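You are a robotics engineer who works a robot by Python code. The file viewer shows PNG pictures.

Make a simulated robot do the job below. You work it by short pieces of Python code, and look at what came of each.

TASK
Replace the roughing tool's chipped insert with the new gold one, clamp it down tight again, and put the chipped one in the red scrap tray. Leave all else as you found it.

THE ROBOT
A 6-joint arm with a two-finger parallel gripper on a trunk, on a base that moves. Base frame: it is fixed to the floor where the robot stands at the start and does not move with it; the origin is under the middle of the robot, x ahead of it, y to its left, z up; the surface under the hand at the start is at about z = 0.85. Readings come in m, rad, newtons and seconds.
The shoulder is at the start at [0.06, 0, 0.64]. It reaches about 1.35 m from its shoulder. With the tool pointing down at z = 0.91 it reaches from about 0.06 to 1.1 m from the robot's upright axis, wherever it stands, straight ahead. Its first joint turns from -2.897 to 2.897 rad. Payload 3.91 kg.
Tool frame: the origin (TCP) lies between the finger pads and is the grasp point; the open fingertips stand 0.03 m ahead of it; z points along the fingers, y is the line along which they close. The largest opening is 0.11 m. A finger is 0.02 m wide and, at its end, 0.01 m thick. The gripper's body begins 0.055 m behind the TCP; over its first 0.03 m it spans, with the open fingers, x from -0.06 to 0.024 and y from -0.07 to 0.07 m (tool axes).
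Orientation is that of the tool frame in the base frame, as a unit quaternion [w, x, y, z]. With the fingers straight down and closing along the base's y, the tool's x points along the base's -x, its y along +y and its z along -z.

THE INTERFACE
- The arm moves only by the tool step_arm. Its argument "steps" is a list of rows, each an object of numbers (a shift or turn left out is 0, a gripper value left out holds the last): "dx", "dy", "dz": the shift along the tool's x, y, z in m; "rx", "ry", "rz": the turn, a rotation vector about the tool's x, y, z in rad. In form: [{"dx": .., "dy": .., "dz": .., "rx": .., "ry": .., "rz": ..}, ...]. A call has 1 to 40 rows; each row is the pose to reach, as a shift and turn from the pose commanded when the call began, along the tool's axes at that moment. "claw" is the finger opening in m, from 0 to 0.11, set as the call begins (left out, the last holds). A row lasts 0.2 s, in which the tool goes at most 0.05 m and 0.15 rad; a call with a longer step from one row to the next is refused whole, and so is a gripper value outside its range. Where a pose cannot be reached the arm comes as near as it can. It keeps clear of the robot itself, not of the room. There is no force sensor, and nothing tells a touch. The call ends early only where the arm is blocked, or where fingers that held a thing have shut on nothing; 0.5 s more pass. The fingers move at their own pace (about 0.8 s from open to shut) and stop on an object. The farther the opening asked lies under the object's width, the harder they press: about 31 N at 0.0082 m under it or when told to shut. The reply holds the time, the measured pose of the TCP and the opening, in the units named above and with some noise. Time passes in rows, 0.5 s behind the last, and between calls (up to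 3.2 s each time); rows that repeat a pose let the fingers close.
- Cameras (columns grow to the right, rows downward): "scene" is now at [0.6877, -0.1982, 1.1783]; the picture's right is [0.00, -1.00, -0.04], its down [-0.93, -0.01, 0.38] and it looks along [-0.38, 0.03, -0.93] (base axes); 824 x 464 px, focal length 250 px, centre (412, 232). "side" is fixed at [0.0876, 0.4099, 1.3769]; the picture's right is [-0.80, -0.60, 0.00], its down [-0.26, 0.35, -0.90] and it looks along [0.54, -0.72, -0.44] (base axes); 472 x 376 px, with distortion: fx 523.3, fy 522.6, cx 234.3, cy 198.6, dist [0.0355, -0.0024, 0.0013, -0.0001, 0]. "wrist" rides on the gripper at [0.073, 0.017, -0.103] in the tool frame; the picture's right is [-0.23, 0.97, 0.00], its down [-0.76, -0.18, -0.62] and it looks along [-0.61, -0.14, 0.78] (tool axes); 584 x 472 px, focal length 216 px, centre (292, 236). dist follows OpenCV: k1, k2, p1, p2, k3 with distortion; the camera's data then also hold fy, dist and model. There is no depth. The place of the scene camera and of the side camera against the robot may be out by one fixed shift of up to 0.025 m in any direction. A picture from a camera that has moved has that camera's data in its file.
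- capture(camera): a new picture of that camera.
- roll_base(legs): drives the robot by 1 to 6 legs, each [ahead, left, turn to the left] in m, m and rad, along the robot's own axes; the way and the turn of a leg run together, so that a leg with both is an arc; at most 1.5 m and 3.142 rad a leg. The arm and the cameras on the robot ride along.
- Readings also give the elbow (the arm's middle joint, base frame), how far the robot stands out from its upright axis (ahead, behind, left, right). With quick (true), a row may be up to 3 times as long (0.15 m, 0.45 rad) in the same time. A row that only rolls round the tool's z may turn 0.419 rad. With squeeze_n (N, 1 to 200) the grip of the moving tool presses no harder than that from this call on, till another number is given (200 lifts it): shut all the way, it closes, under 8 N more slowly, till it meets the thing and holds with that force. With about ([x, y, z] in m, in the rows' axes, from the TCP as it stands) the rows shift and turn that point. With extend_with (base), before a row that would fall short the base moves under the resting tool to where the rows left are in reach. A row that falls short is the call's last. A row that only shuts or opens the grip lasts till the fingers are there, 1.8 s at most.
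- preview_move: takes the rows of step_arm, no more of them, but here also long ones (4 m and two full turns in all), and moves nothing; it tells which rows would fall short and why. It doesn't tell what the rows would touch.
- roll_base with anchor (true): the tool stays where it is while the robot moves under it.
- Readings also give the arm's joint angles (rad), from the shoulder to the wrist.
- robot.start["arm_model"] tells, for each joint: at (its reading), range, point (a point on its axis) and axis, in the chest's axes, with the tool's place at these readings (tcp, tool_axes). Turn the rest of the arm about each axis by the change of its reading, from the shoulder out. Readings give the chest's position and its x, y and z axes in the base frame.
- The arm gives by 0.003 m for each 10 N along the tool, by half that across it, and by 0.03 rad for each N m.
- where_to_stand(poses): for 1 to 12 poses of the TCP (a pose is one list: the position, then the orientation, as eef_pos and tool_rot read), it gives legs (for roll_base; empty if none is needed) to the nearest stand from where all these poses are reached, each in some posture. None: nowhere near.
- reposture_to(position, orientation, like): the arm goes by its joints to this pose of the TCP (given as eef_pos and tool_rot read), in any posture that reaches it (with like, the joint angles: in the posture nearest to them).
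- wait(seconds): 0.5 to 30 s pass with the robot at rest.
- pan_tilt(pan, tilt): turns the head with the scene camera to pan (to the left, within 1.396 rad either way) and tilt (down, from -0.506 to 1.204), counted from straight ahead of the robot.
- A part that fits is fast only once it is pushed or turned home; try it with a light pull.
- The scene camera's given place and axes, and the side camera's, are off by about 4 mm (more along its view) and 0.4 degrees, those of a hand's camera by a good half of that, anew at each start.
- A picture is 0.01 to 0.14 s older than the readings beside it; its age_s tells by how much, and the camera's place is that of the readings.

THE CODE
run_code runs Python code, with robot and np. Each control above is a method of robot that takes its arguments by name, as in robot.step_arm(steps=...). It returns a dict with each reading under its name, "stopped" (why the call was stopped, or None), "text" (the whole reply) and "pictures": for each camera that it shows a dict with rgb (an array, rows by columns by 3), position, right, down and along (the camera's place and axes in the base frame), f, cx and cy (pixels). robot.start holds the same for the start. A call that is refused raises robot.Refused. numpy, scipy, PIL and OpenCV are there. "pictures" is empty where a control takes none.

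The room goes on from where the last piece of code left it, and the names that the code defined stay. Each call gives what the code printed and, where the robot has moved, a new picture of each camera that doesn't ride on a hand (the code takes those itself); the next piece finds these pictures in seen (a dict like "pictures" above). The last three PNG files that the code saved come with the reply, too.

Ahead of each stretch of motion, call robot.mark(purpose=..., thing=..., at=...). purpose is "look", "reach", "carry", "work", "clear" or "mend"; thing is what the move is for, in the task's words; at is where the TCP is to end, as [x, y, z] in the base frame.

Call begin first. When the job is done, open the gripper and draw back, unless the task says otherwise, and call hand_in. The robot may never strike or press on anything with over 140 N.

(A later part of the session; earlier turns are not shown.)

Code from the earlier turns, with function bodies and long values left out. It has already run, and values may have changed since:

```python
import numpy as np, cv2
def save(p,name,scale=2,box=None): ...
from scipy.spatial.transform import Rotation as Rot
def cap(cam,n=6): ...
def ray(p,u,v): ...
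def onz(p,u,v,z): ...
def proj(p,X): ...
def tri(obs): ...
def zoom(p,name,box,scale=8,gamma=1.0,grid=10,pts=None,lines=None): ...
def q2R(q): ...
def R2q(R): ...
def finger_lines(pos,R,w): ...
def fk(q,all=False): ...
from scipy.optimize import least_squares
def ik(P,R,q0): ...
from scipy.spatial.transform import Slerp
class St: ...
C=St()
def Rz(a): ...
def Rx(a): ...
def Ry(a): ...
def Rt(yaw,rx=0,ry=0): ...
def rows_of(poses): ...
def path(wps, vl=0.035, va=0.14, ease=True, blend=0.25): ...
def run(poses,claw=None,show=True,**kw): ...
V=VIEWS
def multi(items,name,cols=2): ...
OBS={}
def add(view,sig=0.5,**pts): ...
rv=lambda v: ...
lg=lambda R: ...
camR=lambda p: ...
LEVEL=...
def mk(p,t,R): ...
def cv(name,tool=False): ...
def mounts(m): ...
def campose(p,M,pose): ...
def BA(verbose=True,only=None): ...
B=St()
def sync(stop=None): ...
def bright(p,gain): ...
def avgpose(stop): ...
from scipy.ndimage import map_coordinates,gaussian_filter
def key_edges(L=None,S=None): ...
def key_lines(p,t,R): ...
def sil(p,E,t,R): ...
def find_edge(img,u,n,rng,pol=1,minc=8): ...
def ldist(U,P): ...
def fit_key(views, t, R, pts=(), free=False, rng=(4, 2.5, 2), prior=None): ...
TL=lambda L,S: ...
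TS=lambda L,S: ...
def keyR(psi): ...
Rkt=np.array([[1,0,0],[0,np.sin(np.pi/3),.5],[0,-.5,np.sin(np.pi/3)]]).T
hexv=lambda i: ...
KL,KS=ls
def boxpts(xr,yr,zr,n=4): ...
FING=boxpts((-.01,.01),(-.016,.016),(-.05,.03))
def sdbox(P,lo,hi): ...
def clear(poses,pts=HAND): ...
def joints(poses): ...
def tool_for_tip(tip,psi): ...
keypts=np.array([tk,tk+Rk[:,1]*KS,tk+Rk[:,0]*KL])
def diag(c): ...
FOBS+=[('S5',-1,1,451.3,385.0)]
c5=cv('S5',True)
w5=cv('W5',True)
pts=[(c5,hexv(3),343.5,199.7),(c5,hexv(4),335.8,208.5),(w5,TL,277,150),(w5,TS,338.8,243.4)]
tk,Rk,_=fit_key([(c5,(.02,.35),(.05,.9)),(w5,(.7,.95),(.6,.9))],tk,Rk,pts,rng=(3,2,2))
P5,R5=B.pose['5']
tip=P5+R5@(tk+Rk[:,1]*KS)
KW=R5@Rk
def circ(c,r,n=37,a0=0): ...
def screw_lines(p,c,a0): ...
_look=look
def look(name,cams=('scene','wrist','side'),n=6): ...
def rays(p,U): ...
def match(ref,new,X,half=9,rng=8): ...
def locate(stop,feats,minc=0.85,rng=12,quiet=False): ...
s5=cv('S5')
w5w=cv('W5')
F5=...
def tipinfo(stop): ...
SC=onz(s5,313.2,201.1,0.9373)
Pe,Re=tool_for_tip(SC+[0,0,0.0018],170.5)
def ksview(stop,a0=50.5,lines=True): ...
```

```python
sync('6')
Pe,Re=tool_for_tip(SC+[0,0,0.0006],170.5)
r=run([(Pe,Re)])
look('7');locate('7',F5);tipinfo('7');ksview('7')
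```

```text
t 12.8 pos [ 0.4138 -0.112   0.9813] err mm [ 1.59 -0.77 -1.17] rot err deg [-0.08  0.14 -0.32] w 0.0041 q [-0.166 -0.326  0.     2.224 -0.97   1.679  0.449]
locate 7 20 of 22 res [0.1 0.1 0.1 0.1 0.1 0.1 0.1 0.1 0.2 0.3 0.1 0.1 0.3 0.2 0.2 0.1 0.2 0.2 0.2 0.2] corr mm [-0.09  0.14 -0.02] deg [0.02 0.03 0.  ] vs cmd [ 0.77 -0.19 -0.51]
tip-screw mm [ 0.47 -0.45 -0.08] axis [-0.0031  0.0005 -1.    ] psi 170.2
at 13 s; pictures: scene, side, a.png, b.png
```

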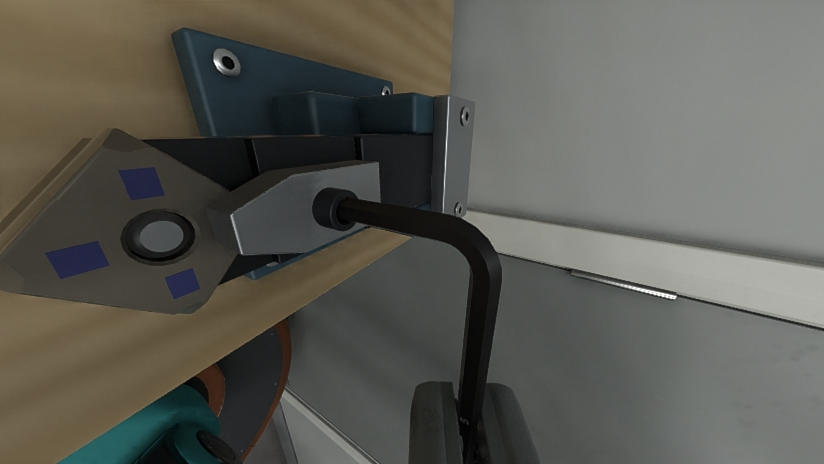

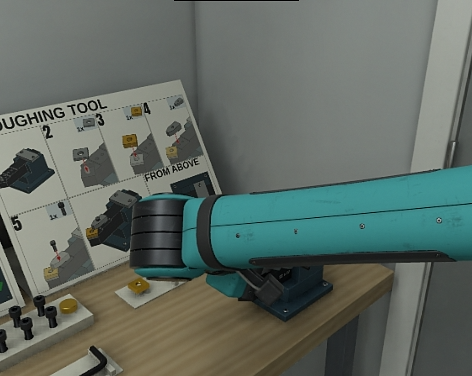

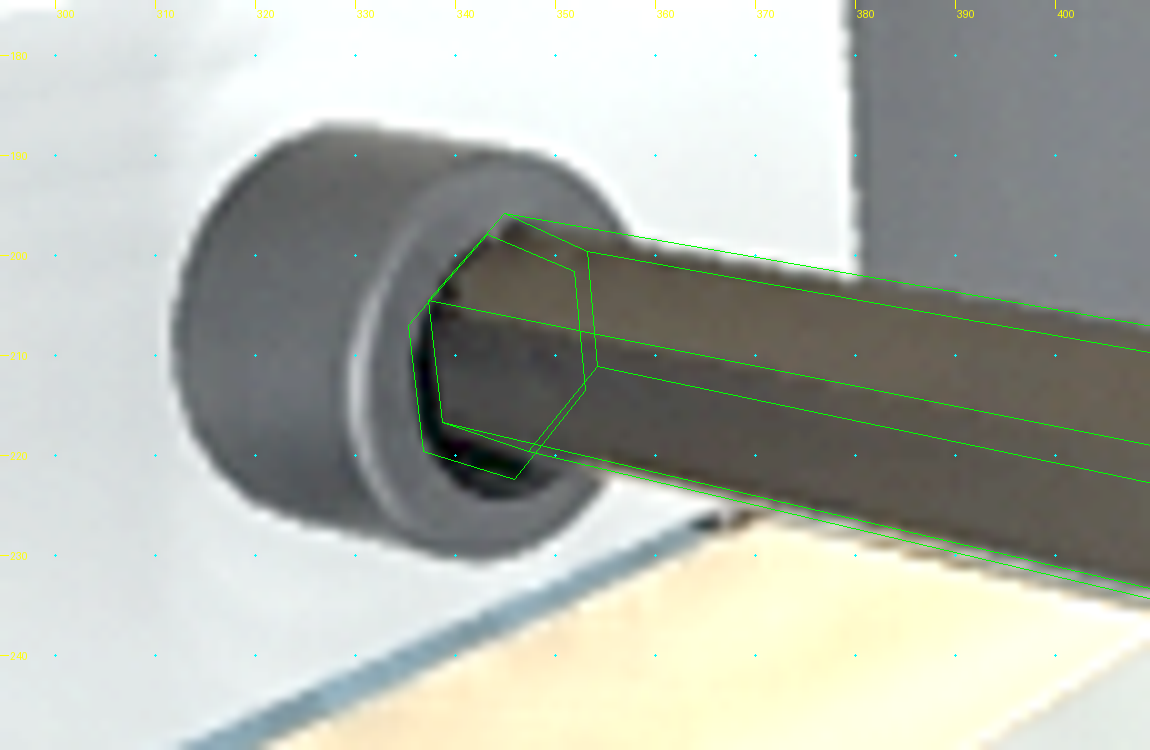

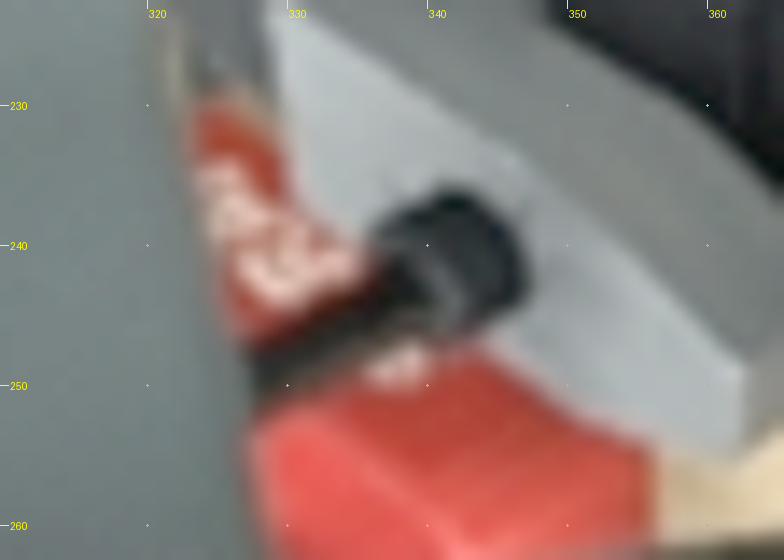

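```python
sync('7')
Pa,Re=tool_for_tip(SC+[-0.0001,0,-0.0006],170.5)
Pe,Re=tool_for_tip(SC+[-0.0001,0,-0.0040],170.5)
robot.mark(purpose='work',thing='hex key into the clamp screw',at=Pe.tolist())
r=run([(Pa,Re),((Pa+Pe)/2,Re),(Pe,Re)])
look('8');locate('8',F5);tipinfo('8')
def refit_key(stop,rng=(8,3,2),extra=()):
    global tk,Rk
    c=cv('S'+stop,True);w=cv('W'+stop,True)
    t,R,_=fit_key([(c,(.02,.35),(.05,.7)),(w,(.7,.95),(.6,.75))],tk,Rk,extra,rng=rng,prior=np.repeat([.003,.1],3))
    print('key moved in hand mm',np.round((t-tk)*1e3,2),'deg',np.round(np.degrees(lg(R@Rk.T)),2));tk,Rk=t,R
refit_key('8');tipinfo('8');ksview('8')
```

```text
t 13.6 pos [ 0.4129 -0.1123  0.9781] err mm [ 0.79 -1.07  0.23] rot err deg [-0.22 -0.39  0.12] w 0.0041 q [-0.169 -0.332  0.     2.234 -0.976  1.669  0.459]
locate 8 20 of 22 res [0.1 0.1 0.1 0.3 0.  0.1 0.1 0.1 0.1 0.2 0.2 0.1 0.4 0.1 0.3 0.1 0.1 0.2 0.4 0.1] corr mm [-0.45  0.51  0.16] deg [0.04 0.03 0.  ] vs cmd [-0.38  0.12  0.49]
tip-screw mm [-0.14  0.13 -3.13] axis [ 0.0062 -0.0024 -1.    ] psi 170.6
[('scene8', 0, 1, 14, -0.01), ('scene8', 0, -1, 14, 0.01), ('scene8', 1, 1, 14, 0.24), ('scene8', 1, -1, 14, -1.1), ('wrist8', 0, 1, 14, -0.42), ('wrist8', 0, -1, 14, 0.3), ('wrist8', 1, 1, 14, -0.31), ('wrist8', 1, -1, 14, 0.63)]
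[]
key moved in hand mm [ 0.09 -0.34  0.73] deg [-1.77  0.58  0.33]
tip-screw mm [-0.18  0.38 -3.18] axis [ 0.0112  0.0281 -0.9995] psi 170.0
at 14 s; pictures: scene, side, a.png, b.png
```

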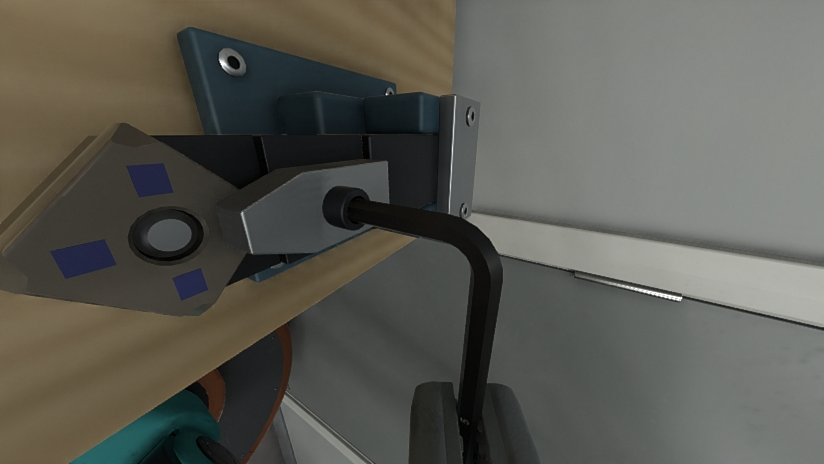

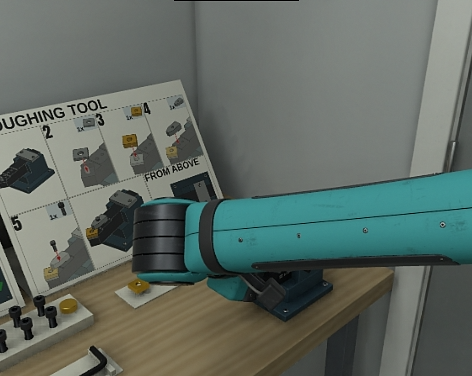

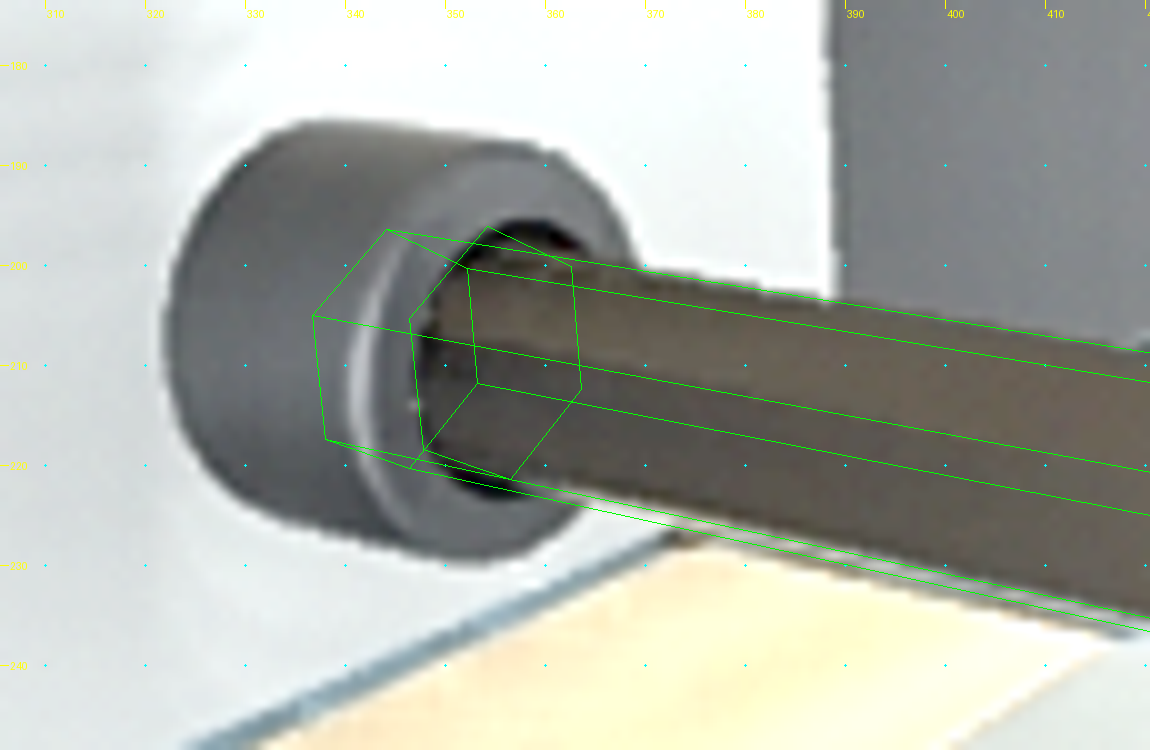

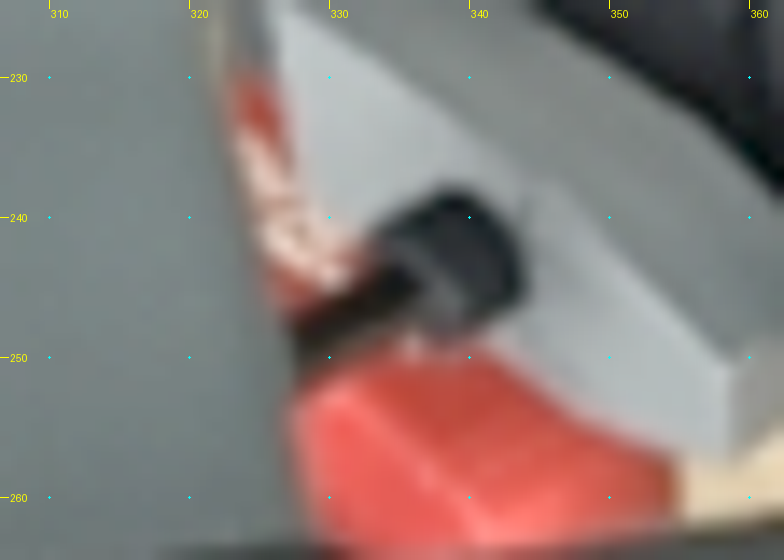

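```python
tk=np.array([-0.0543,-0.0002,0.0228]);Rk=rv(np.radians([-0.129,0.2767,0.0425]))@Rkt
KH=(tk.copy(),Rk.copy())
def orbit(angs,c,dz=0):
    c=np.array(c);return [(c+Rz(a)@(C.P-c)+[0,0,dz*min(1,(i+1)/2)],Rz(a)@C.R) for i,a in enumerate(angs)]
sync('8')
ps=orbit([1,4,9,15,21,25],SC,-0.0008)
robot.mark(purpose='work',thing='loosen the clamp screw',at=ps[-1][0].tolist())
r=run(ps)
look('9');locate('9',F5,rng=25);tipinfo('9')
refit_key('9');tipinfo('9');ksview('9',75.5)
```

```text
t 15.3 pos [ 0.4053 -0.1363  0.9771] err mm [ 0.83 -1.02 -0.46] rot err deg [ 0.3  -0.15  0.17] w 0.0041 q [-0.115 -0.501  0.     2.342 -1.094  1.292  0.171]
locate 9 18 of 22 res [0.2 0.2 0.3 0.3 0.4 0.2 0.1 0.  0.1 0.5 0.1 0.3 0.4 0.3 0.5 0.2 1.3 0.6] corr mm [-0.67  0.03  0.09] deg [ 0.07 -0.02 -0.05] vs cmd [-0.   -0.43 -0.14]
tip-screw mm [-0.03  0.   -3.91] axis [ 0.0098  0.0068 -0.9999] psi 195.7
[('scene9', 0, 1, 14, -0.0), ('scene9', 0, -1, 14, 0.02), ('scene9', 1, 1, 14, -0.03), ('scene9', 1, -1, 14, 0.05), ('wrist9', 0, 1, 14, -0.29), ('wrist9', 0, -1, 14, 0.19), ('wrist9', 1, 1, 14, -0.43), ('wrist9', 1, -1, 14, 0.42)]
[]
key moved in hand mm [ 0.14 -0.36  0.18] deg [-0.76 -0.68  0.25]
tip-screw mm [ 0.12  0.16 -3.68] axis [ 0.0156  0.0222 -0.9996] psi 196.2
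at 15 s; pictures: scene, side, a.png, b.png
```

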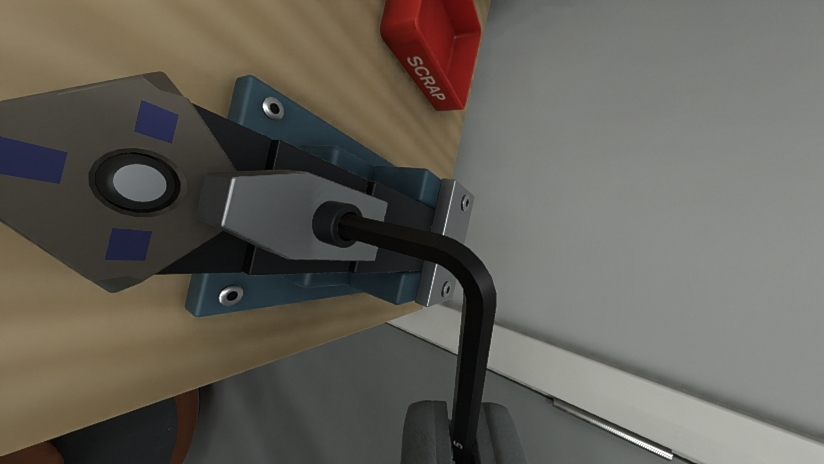

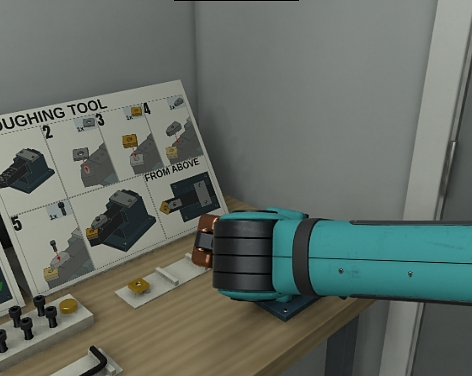

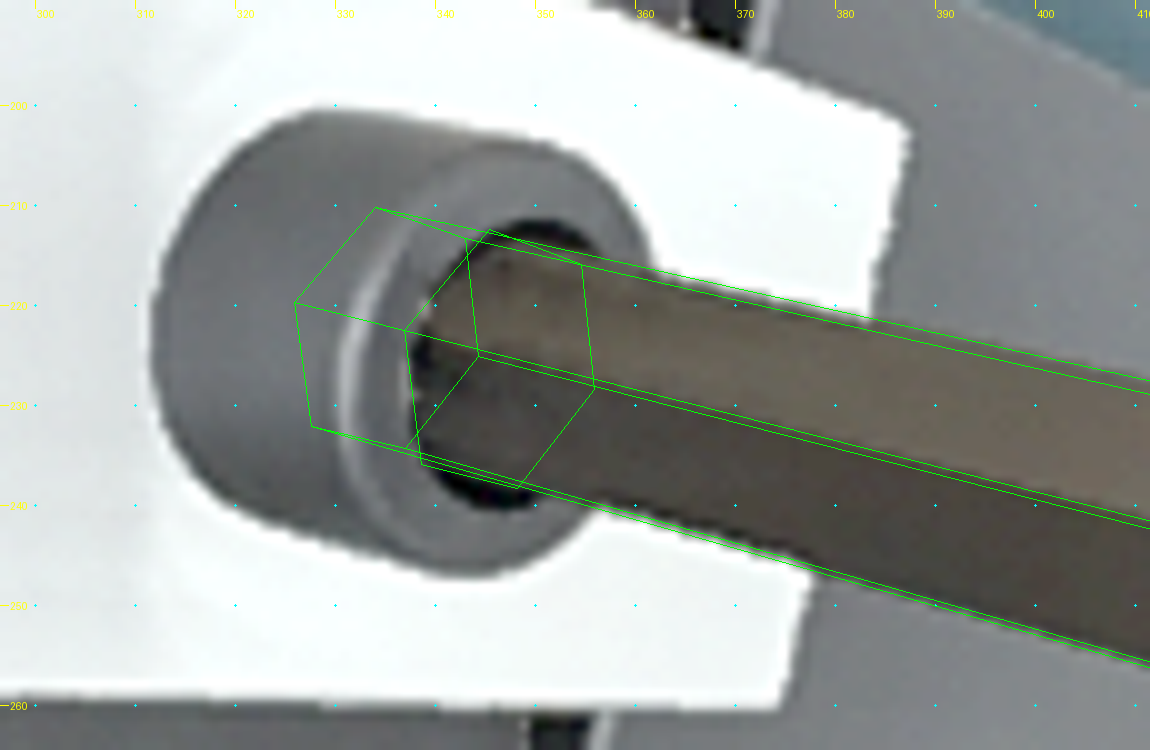

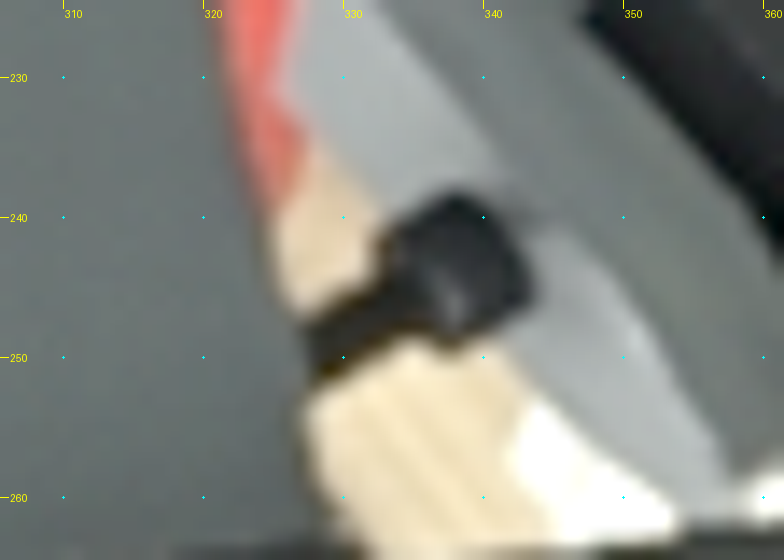

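```python
sync('9')
ps=orbit([3,9,16,23,29,33,35],SC,0.0002)
robot.mark(purpose='work',thing='loosen the clamp screw',at=ps[-1][0].tolist())
r=run(ps)
look('10');locate('10',F5,rng=25);tipinfo('10')
refit_key('10');tipinfo('10');ksview('10',110.5)
```

```text
t 17.0 pos [ 0.4132 -0.1691  0.9782] err mm [0.41 0.67 0.58] rot err deg [0.35 0.23 0.11] w 0.0041 q [ 0.274 -0.654  0.     2.412 -0.761  0.504 -0.649]
locate 10 14 of 22 res [0.5 0.3 0.3 0.2 0.3 0.1 0.1 0.4 0.4 0.6 0.7 0.7 1.  0.7] corr mm [-0.53 -0.05  0.08] deg [-0.02  0.09  0.02] vs cmd [-0.9   0.73  0.25]
tip-screw mm [-1.24  1.23 -3.41] axis [-0.0068  0.0322 -0.9995] psi 231.3
[('scene10', 0, 1, 14, -0.01), ('scene10', 0, -1, 14, -0.01), ('scene10', 1, 1, 14, -0.05), ('scene10', 1, -1, 14, 0.07), ('wrist10', 0, 1, 14, -0.02), ('wrist10', 0, -1, 13, -0.27), ('wrist10', 1, 1, 14, -0.49), ('wrist10', 1, -1, 14, 0.5)]
[]
key moved in hand mm [-0.14  0.17  0.09] deg [ 2.92  0.13 -0.38]
tip-screw mm [ 0.02  0.1  -3.61] axis [ 0.0284 -0.0052 -0.9996] psi 231.4
at 17 s; pictures: scene, side, a.png, b.png
```

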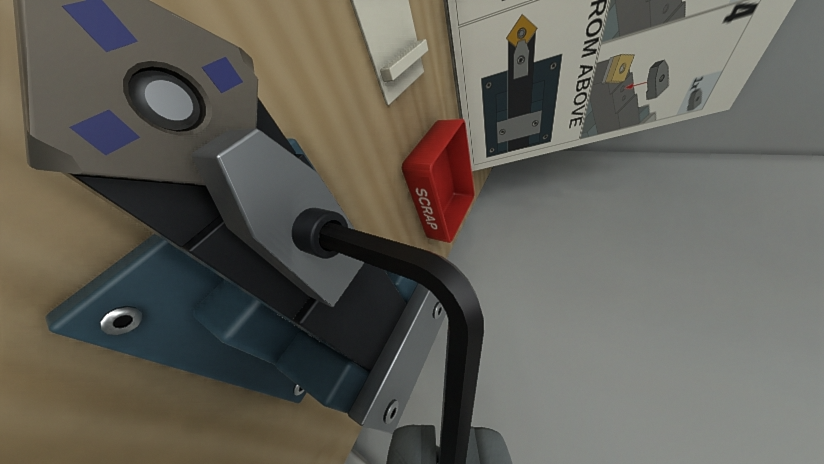

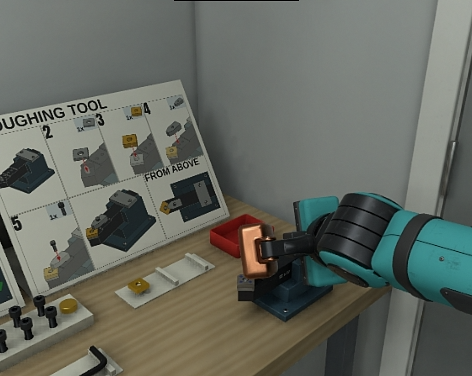

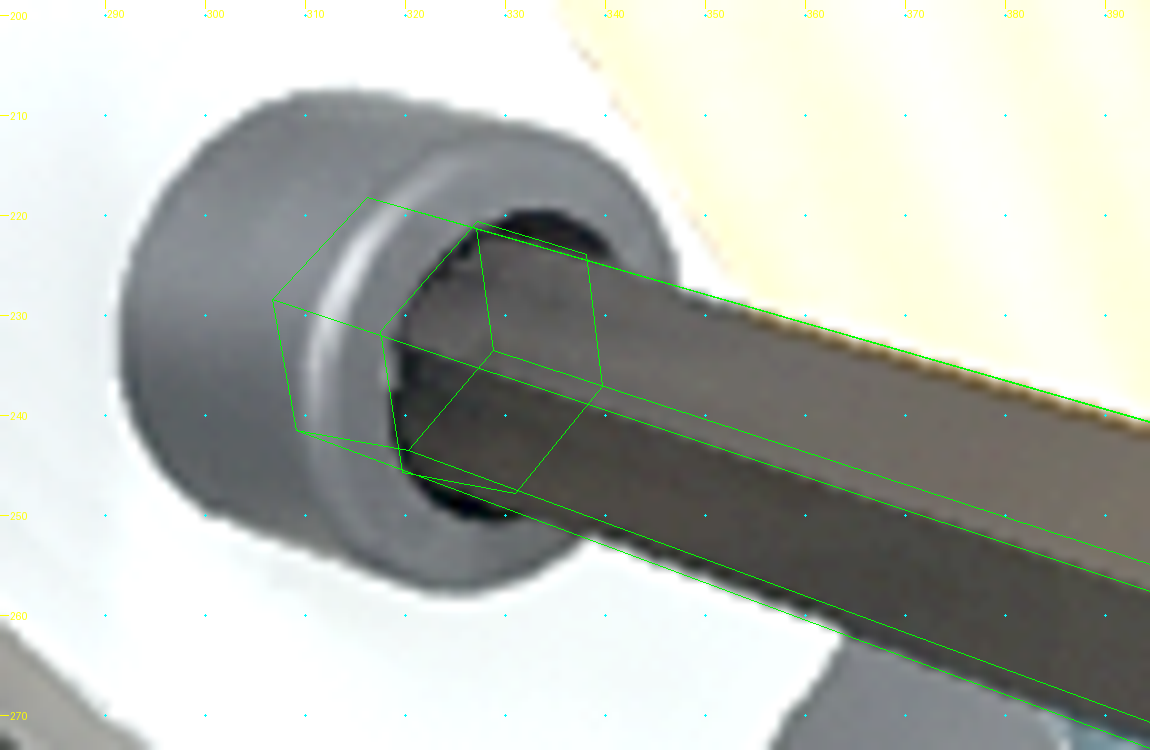

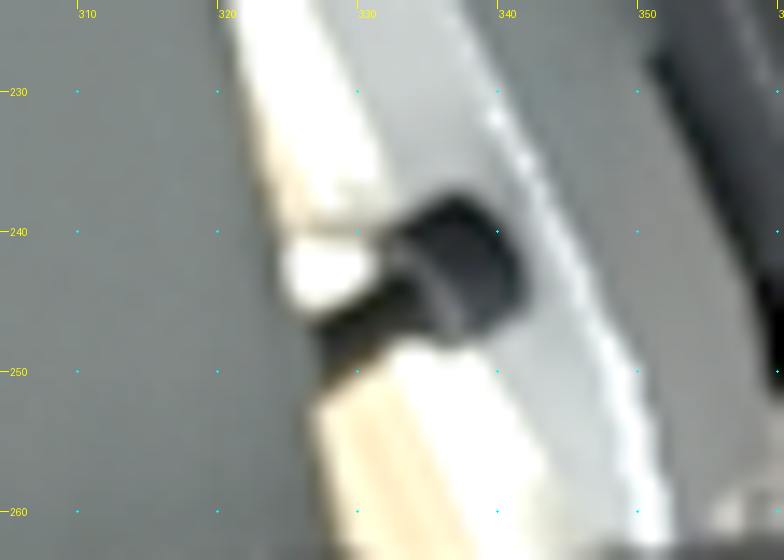

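```python
sync('10');tk,Rk=KH
ps=[tool_for_tip(SC+[0,0,-0.0036],a) for a in(233,237,241,244,245)]
ps+=[tool_for_tip(SC+[0,0,z],245) for z in(-0.002,0.002,0.008,0.014)]
print(joints(ps),clear(ps))
robot.mark(purpose='work',thing='loosen the clamp screw',at=ps[-1][0].tolist())
r=run(ps)
look('11');locate('11',F5,rng=25);tipinfo('11')
refit_key('11');tipinfo('11');ksview('11',125)
```

```text
(array([[ 0.2965, -0.6557,  0.    ,  2.4152, -0.7153,  0.4616, -0.7313],
       [ 0.3612, -0.656 ,  0.    ,  2.4153, -0.4988,  0.3857, -0.9959],
       [ 0.4251, -0.6521,  0.    ,  2.4137, -0.1982,  0.338 , -1.3438],
       [ 0.4715, -0.6465,  0.    ,  2.4114,  0.0631,  0.3281, -1.6401],
       [ 0.4866, -0.6442,  0.    ,  2.4105,  0.1502,  0.3302, -1.7388],
       [ 0.4866, -0.6446,  0.    ,  2.4077,  0.1488,  0.3333, -1.7373],
       [ 0.4866, -0.6455,  0.    ,  2.4007,  0.1455,  0.341 , -1.7338],
       [ 0.4866, -0.6467,  0.    ,  2.3903,  0.1409,  0.3526, -1.7289],
       [ 0.4866, -0.6477,  0.    ,  2.3797,  0.1367,  0.3641, -1.7244]]), np.float64(0.15)) [37 38 40 42 43 43 45 48 52]
t 20.0 pos [ 0.4241 -0.1815  0.9951] err mm [ 2.25 -0.93 -0.78] rot err deg [-0.6   0.06  0.01] w 0.0041 q [ 0.487 -0.644  0.     2.381  0.122  0.354 -1.719]
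locate 11 15 of 22 res [0.4 0.2 0.2 0.3 0.2 0.1 0.1 0.5 0.2 0.5 0.6 1.2 0.8 1.2 1.6] corr mm [-0.66  0.04  0.63] deg [-0.01  0.18  0.03] vs cmd [ 0.8  -0.97 -0.01]
tip-screw mm [ 0.64 -1.51 13.36] axis [-0.0043 -0.0112 -0.9999] psi 244.9
[('scene11', 0, 1, 14, 0.15), ('scene11', 0, -1, 14, -0.03), ('scene11', 1, 1, 14, -0.27), ('scene11', 1, -1, 14, 0.19), ('wrist11', 0, 1, 14, -0.3), ('wrist11', 0, -1, 12, 0.5), ('wrist11', 1, 1, 14, -0.4), ('wrist11', 1, -1, 14, 0.7)]
[]
key moved in hand mm [ 0.13 -0.08  0.3 ] deg [ 0.33 -0.74 -0.17]
tip-screw mm [ 1.09 -1.71 13.28] axis [ 0.0026 -0.0101 -0.9999] psi 245.7
at 20 s; pictures: scene, side, a.png, b.png
```

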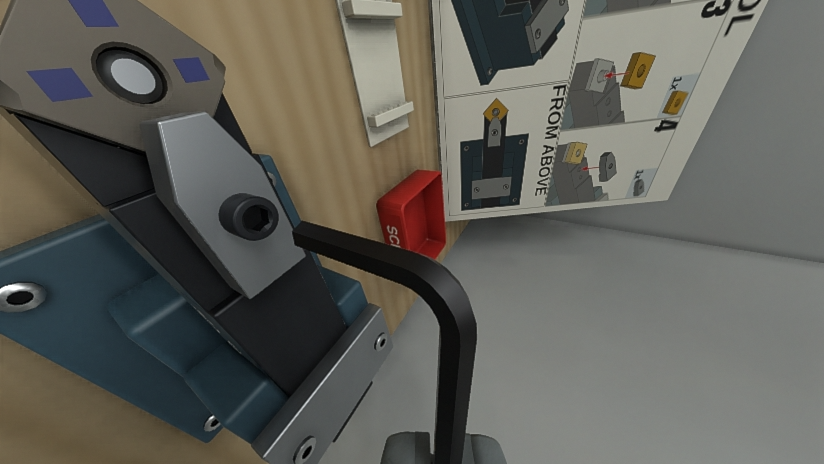

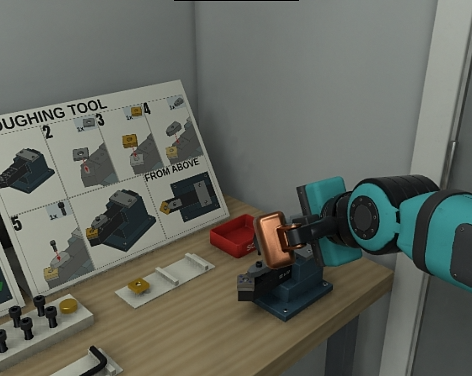

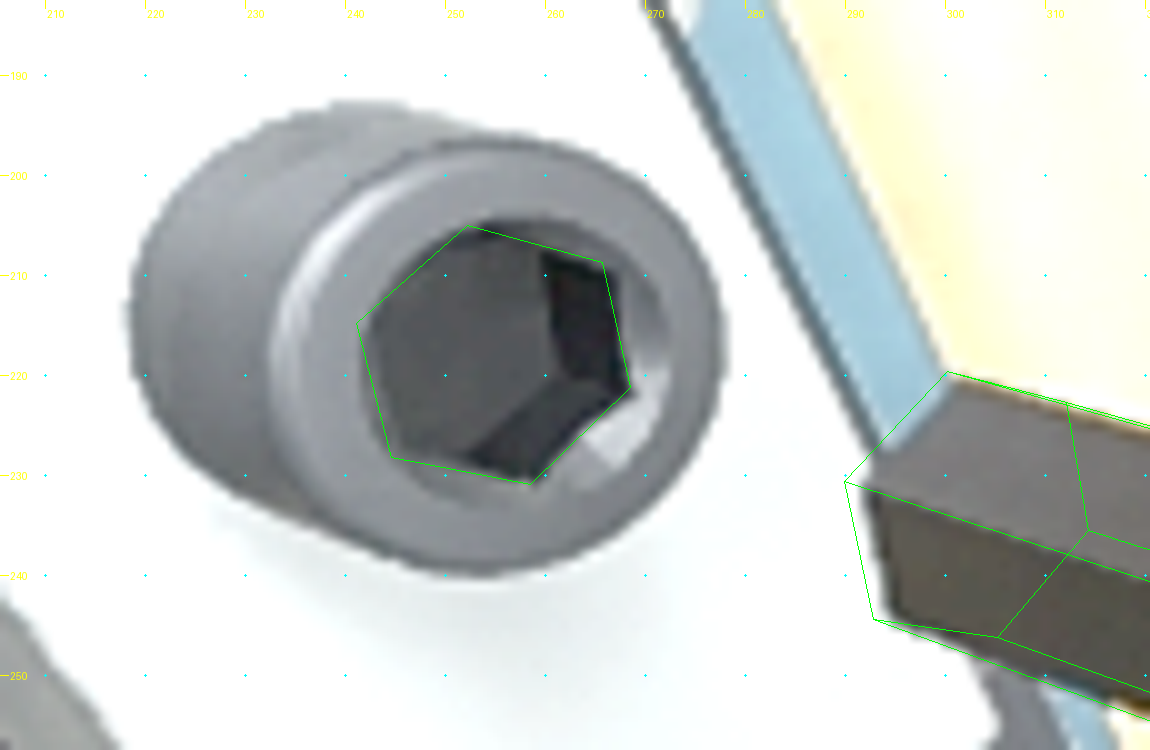

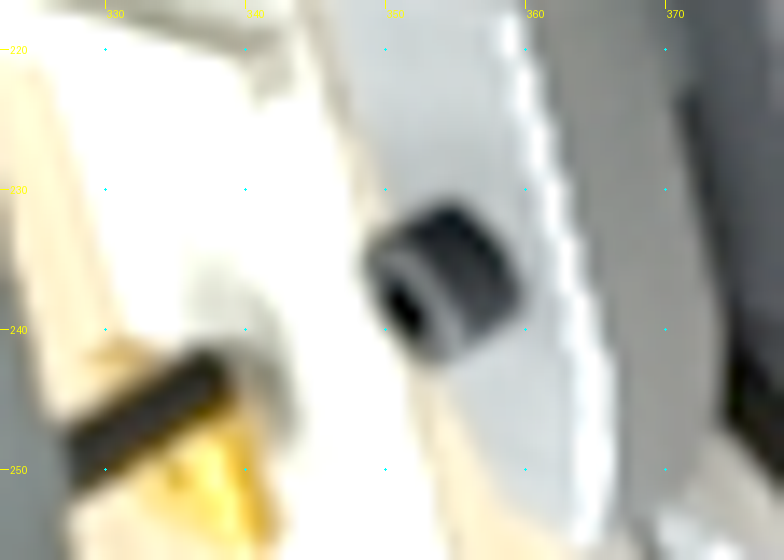

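```python
multi([(V['S10'],(590,30,720,130),6,dict(grid=0)),(V['S11'],(550,125,680,225),6,dict(grid=0)),(V['W1'],(484,215,584,300),7,dict(grid=0)),(V['D1'],(150,85,215,170),7,dict(grid=0))],'a.png')
sync('11')
Pk,Rk_=B.pose['4'];Pk=Pk+[0.0012,0,0.0006]
sl=Slerp([0,1],Rot.from_matrix([C.R,Rk_]))
ps=path([(C.P+[0.03,0.005,0.045],sl(.2).as_matrix()),(np.array([0.55,-0.15,1.02]),sl(.7).as_matrix()),(Pk+[0,0,0.05],Rk_),(Pk+[0,0,0.012],Rk_)],blend=.5)
ps+=[(Pk+[0,0,0.004],Rk_),(Pk+[0,0,0.0005],Rk_)]
print(len(ps),clear(ps),clear(ps,np.vstack([FING,keypts])),joints(ps))
```

```text
25 [ 52  62  74  81  84  83  80  80  85  91  99 109 113 116 114 105  93  81  70  63  60  52  39  31  28] [20 35 52 61 65 66 65 64 60 56 55 55 56 59 64 70 78 87 73 59 47 33 16  8  4] (array([[ 0.4482, -0.6392,  0.    ,  2.3645, -0.0534,  0.3733, -1.4743],
       [ 0.3844, -0.6228,  0.    ,  2.3323, -0.313 ,  0.4292, -1.0768],
       [ 0.3281, -0.6022,  0.    ,  2.2969, -0.479 ,  0.5084, -0.7747],
       [ 0.2792, -0.5774,  0.    ,  2.2623, -0.5801,  0.5937, -0.5376],
       [ 0.2378, -0.5492,  0.    ,  2.2297, -0.639 ,  0.6771, -0.3411],
       [ 0.2039, -0.5185,  0.    ,  2.1994, -0.6697,  0.7548, -0.1707],
       [ 0.1771, -0.4858,  0.    ,  2.1717, -0.6803,  0.8247, -0.0175],
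       [ 0.1576, -0.4526,  0.    ,  2.1436, -0.6736,  0.8882,  0.1201],
       [ 0.1448, -0.4195,  0.    ,  2.1141, -0.6531,  0.9462,  0.245 ],
       [ 0.1377, -0.387 ,  0.    ,  2.0838, -0.6222,  0.9986,  0.3606],
       [ 0.1355, -0.3555,  0.    ,  2.0531, -0.5834,  1.0456,  0.4692],
       [ 0.1373, -0.3251,  0.    ,  2.0226, -0.5385,  1.0873,  0.5727],
       [ 0.1424, -0.296 ,  0.    ,  1.9942, -0.489 ,  1.1225,  0.6732],
       [ 0.1503, -0.268 ,  0.    ,  1.97  , -0.4362,  1.1495,  0.7724],
       [ 0.1605, -0.2413,  0.    ,  1.9502, -0.3806,  1.1683,  0.8703],
       [ 0.1723, -0.2159,  0.    ,  1.9353, -0.3225,  1.1786,  0.9671],
       [ 0.1854, -0.1918,  0.    ,  1.9255, -0.2624,  1.1803,  1.0624],
       [ 0.1993, -0.1689,  0.    ,  1.9209, -0.2005,  1.1732,  1.156 ],
       [ 0.2136, -0.1472,  0.    ,  1.9208, -0.1369,  1.1581,  1.2472],
       [ 0.2279, -0.1269,  0.    ,  1.9236, -0.0717,  1.1372,  1.3354],
       [ 0.242 , -0.108 ,  0.    ,  1.9295, -0.0051,  1.1104,  1.4204],
       [ 0.2475, -0.0937,  0.    ,  1.9636,  0.0229,  1.0601,  1.4532],
       [ 0.2475, -0.0868,  0.    ,  1.9893,  0.0233,  1.0274,  1.4524],
       [ 0.2475, -0.0833,  0.    ,  2.0009,  0.0235,  1.0124,  1.452 ],
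       [ 0.2475, -0.0817,  0.    ,  2.0059,  0.0236,  1.0057,  1.4518]]), np.float64(0.2))
at 20 s; pictures: a.png
```

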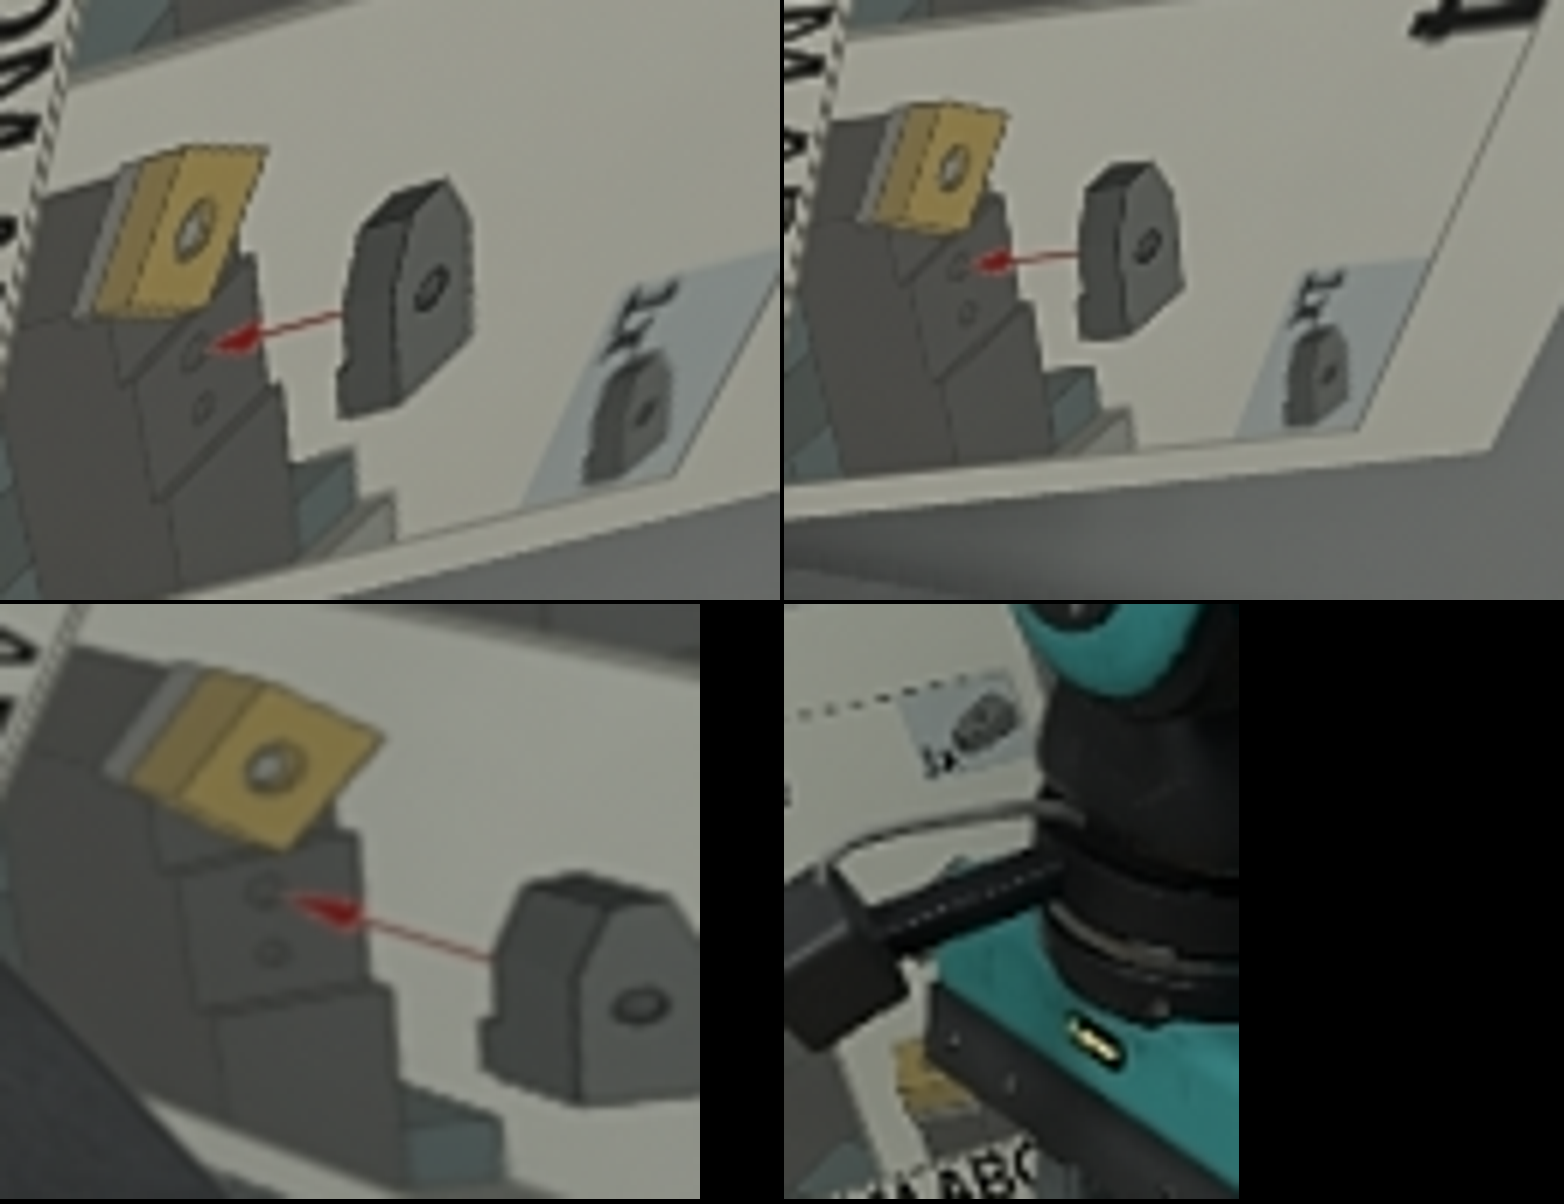

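```python
robot.mark(purpose='carry',thing='hex key back to its rest',at=ps[-1][0].tolist())
r=run(ps)
look('12')
s3=cv('S3');w4w=cv('W4')
F3=[('S3',onz(s3,*OBS[('S3',k)][:2],B.X[k][2])) for k in['C','D','r1a','r1b','r1c','r1d']]+[('S3',onz(s3,305,435,.8608))]+[('W4',onz(w4w,*OBS[('W4',k)][:2],B.X[k][2])) for k in['r2a','r2b','r2c','r2d']]+[('W4',B.X[k]) for k in['gold','g2','g3','g4']]
locate('12',F3,rng=25)
print(B.pose['12'][0]-B.pose['4'][0])
```

```text
t 26.1 pos [ 0.6158 -0.1365  0.8889] err mm [ 1.93 -0.31  1.07] rot err deg [ 0.32 -0.14 -0.32] w 0.0041 q [ 0.25  -0.086  0.     2.004  0.03   1.007  1.452]
locate 12 14 of 15 res [0.3 0.6 0.4 0.5 0.8 1.  0.2 0.1 0.2 0.4 0.1 0.1 0.7 0.1] corr mm [-0.35 -0.26 -0.45] deg [0.03 0.11 0.13] vs cmd [ 1.6  -0.58  1.35]
[ 0.0028 -0.0006  0.0024]
at 26 s; pictures: scene, side
```

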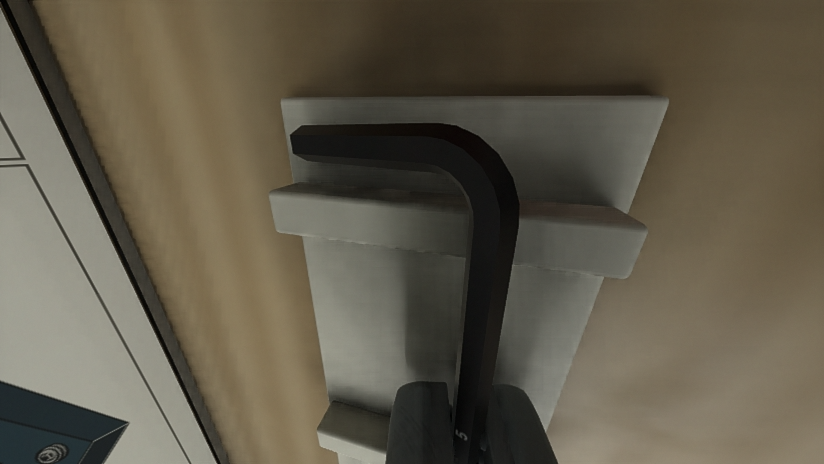

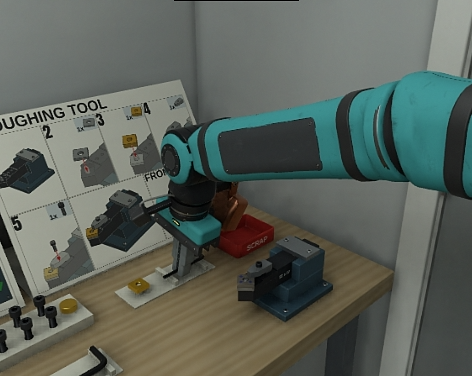

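```python
sync('12')
Pk=B.pose['4'][0]+[0.0005,0,0.0]
r=run([(Pk,Rk_)])
robot.mark(purpose='clear',thing='hex key',at=Pk.tolist())
r=run([(C.P,C.R)],claw=0.02)
look('13',n=3)
Y0=-182
Rs=Rt(Y0);Ps=np.array([SC[0],SC[1],0.9626+0.007])
sl=Slerp([0,1],Rot.from_matrix([C.R,Rs]))
ps=path([(C.P-C.R[:,2]*0.04,C.R),(np.array([0.55,-0.138,0.99]),sl(.45).as_matrix()),(Ps+[0.005,0,0.02],sl(.98).as_matrix()),(Ps,Rs)],blend=.5)
print(len(ps),clear(ps),clear(ps,FING),joints(ps)[0][-1])
assert clear(ps,FING).min()>0
robot.mark(purpose='reach',thing='clamp screw',at=Ps.tolist())
r=run(ps)
look('14');print(r['text'])
save(V['S13'],'a.png',1);save(V['S14'],'b.png',2);save(V['W14'],'c.png',2)
```

```text
t 26.7 pos [ 0.6135 -0.1369  0.8875] err mm [ 0.33 -0.71  0.77] rot err deg [-0.14 -0.01  0.2 ] w 0.0041 q [ 0.248 -0.089  0.     2.011  0.023  1.004  1.449]
t 27.2 pos [ 0.6137 -0.1364  0.885 ] err mm [ 0.53 -0.21 -1.73] rot err deg [-0.14 -0.01  0.2 ] w 0.02 q [ 0.25  -0.087  0.     2.012  0.023  1.002  1.447]
14 [43 47 40 40 47 57 66 72 76 78 80 82 80 67] [19 45 58 71 74 63 52 41 32 24 21 21 16  2] [ 0.3325 -0.2829  0.      2.0239  0.0001  1.4007  2.844 ]
t 30.5 pos [ 0.4606 -0.1399  0.9694] err mm [-2.03 -0.35 -0.2 ] rot err deg [-0.12 -0.23  0.05] w 0.0201 q [ 0.333 -0.29   0.     2.028 -0.002  1.396  2.841]
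time_s: 30.5
eef_pos: [0.4606, -0.1399, 0.9694]
tool_rot: [0.001, 1.0, -0.017, 0.002]
width: 0.0201
joint angles: [0.333, -0.29, 0.0, 2.028, -0.002, 1.396, 2.841]
elbow: [-0.0571, 0.0424, 1.2215]
joints allow a turn about the tool's z of: [0.175, -5.76]
robot x, y, heading: [-0.0018, 0.0008, 0.0]
stands out: [0.561, 0.305, 0.305, 0.305]
chest position: [0.0616, -0.0002, 0.6393]
chest axes: [[1.0, 0.0, -0.0016], [0.0, 1.0, 0.0002], [0.0016, -0.0002, 1.0]]
head pan, tilt: [0.035, 0.387]
at 30 s; pictures: scene, side, a.png, b.png, c.png
```

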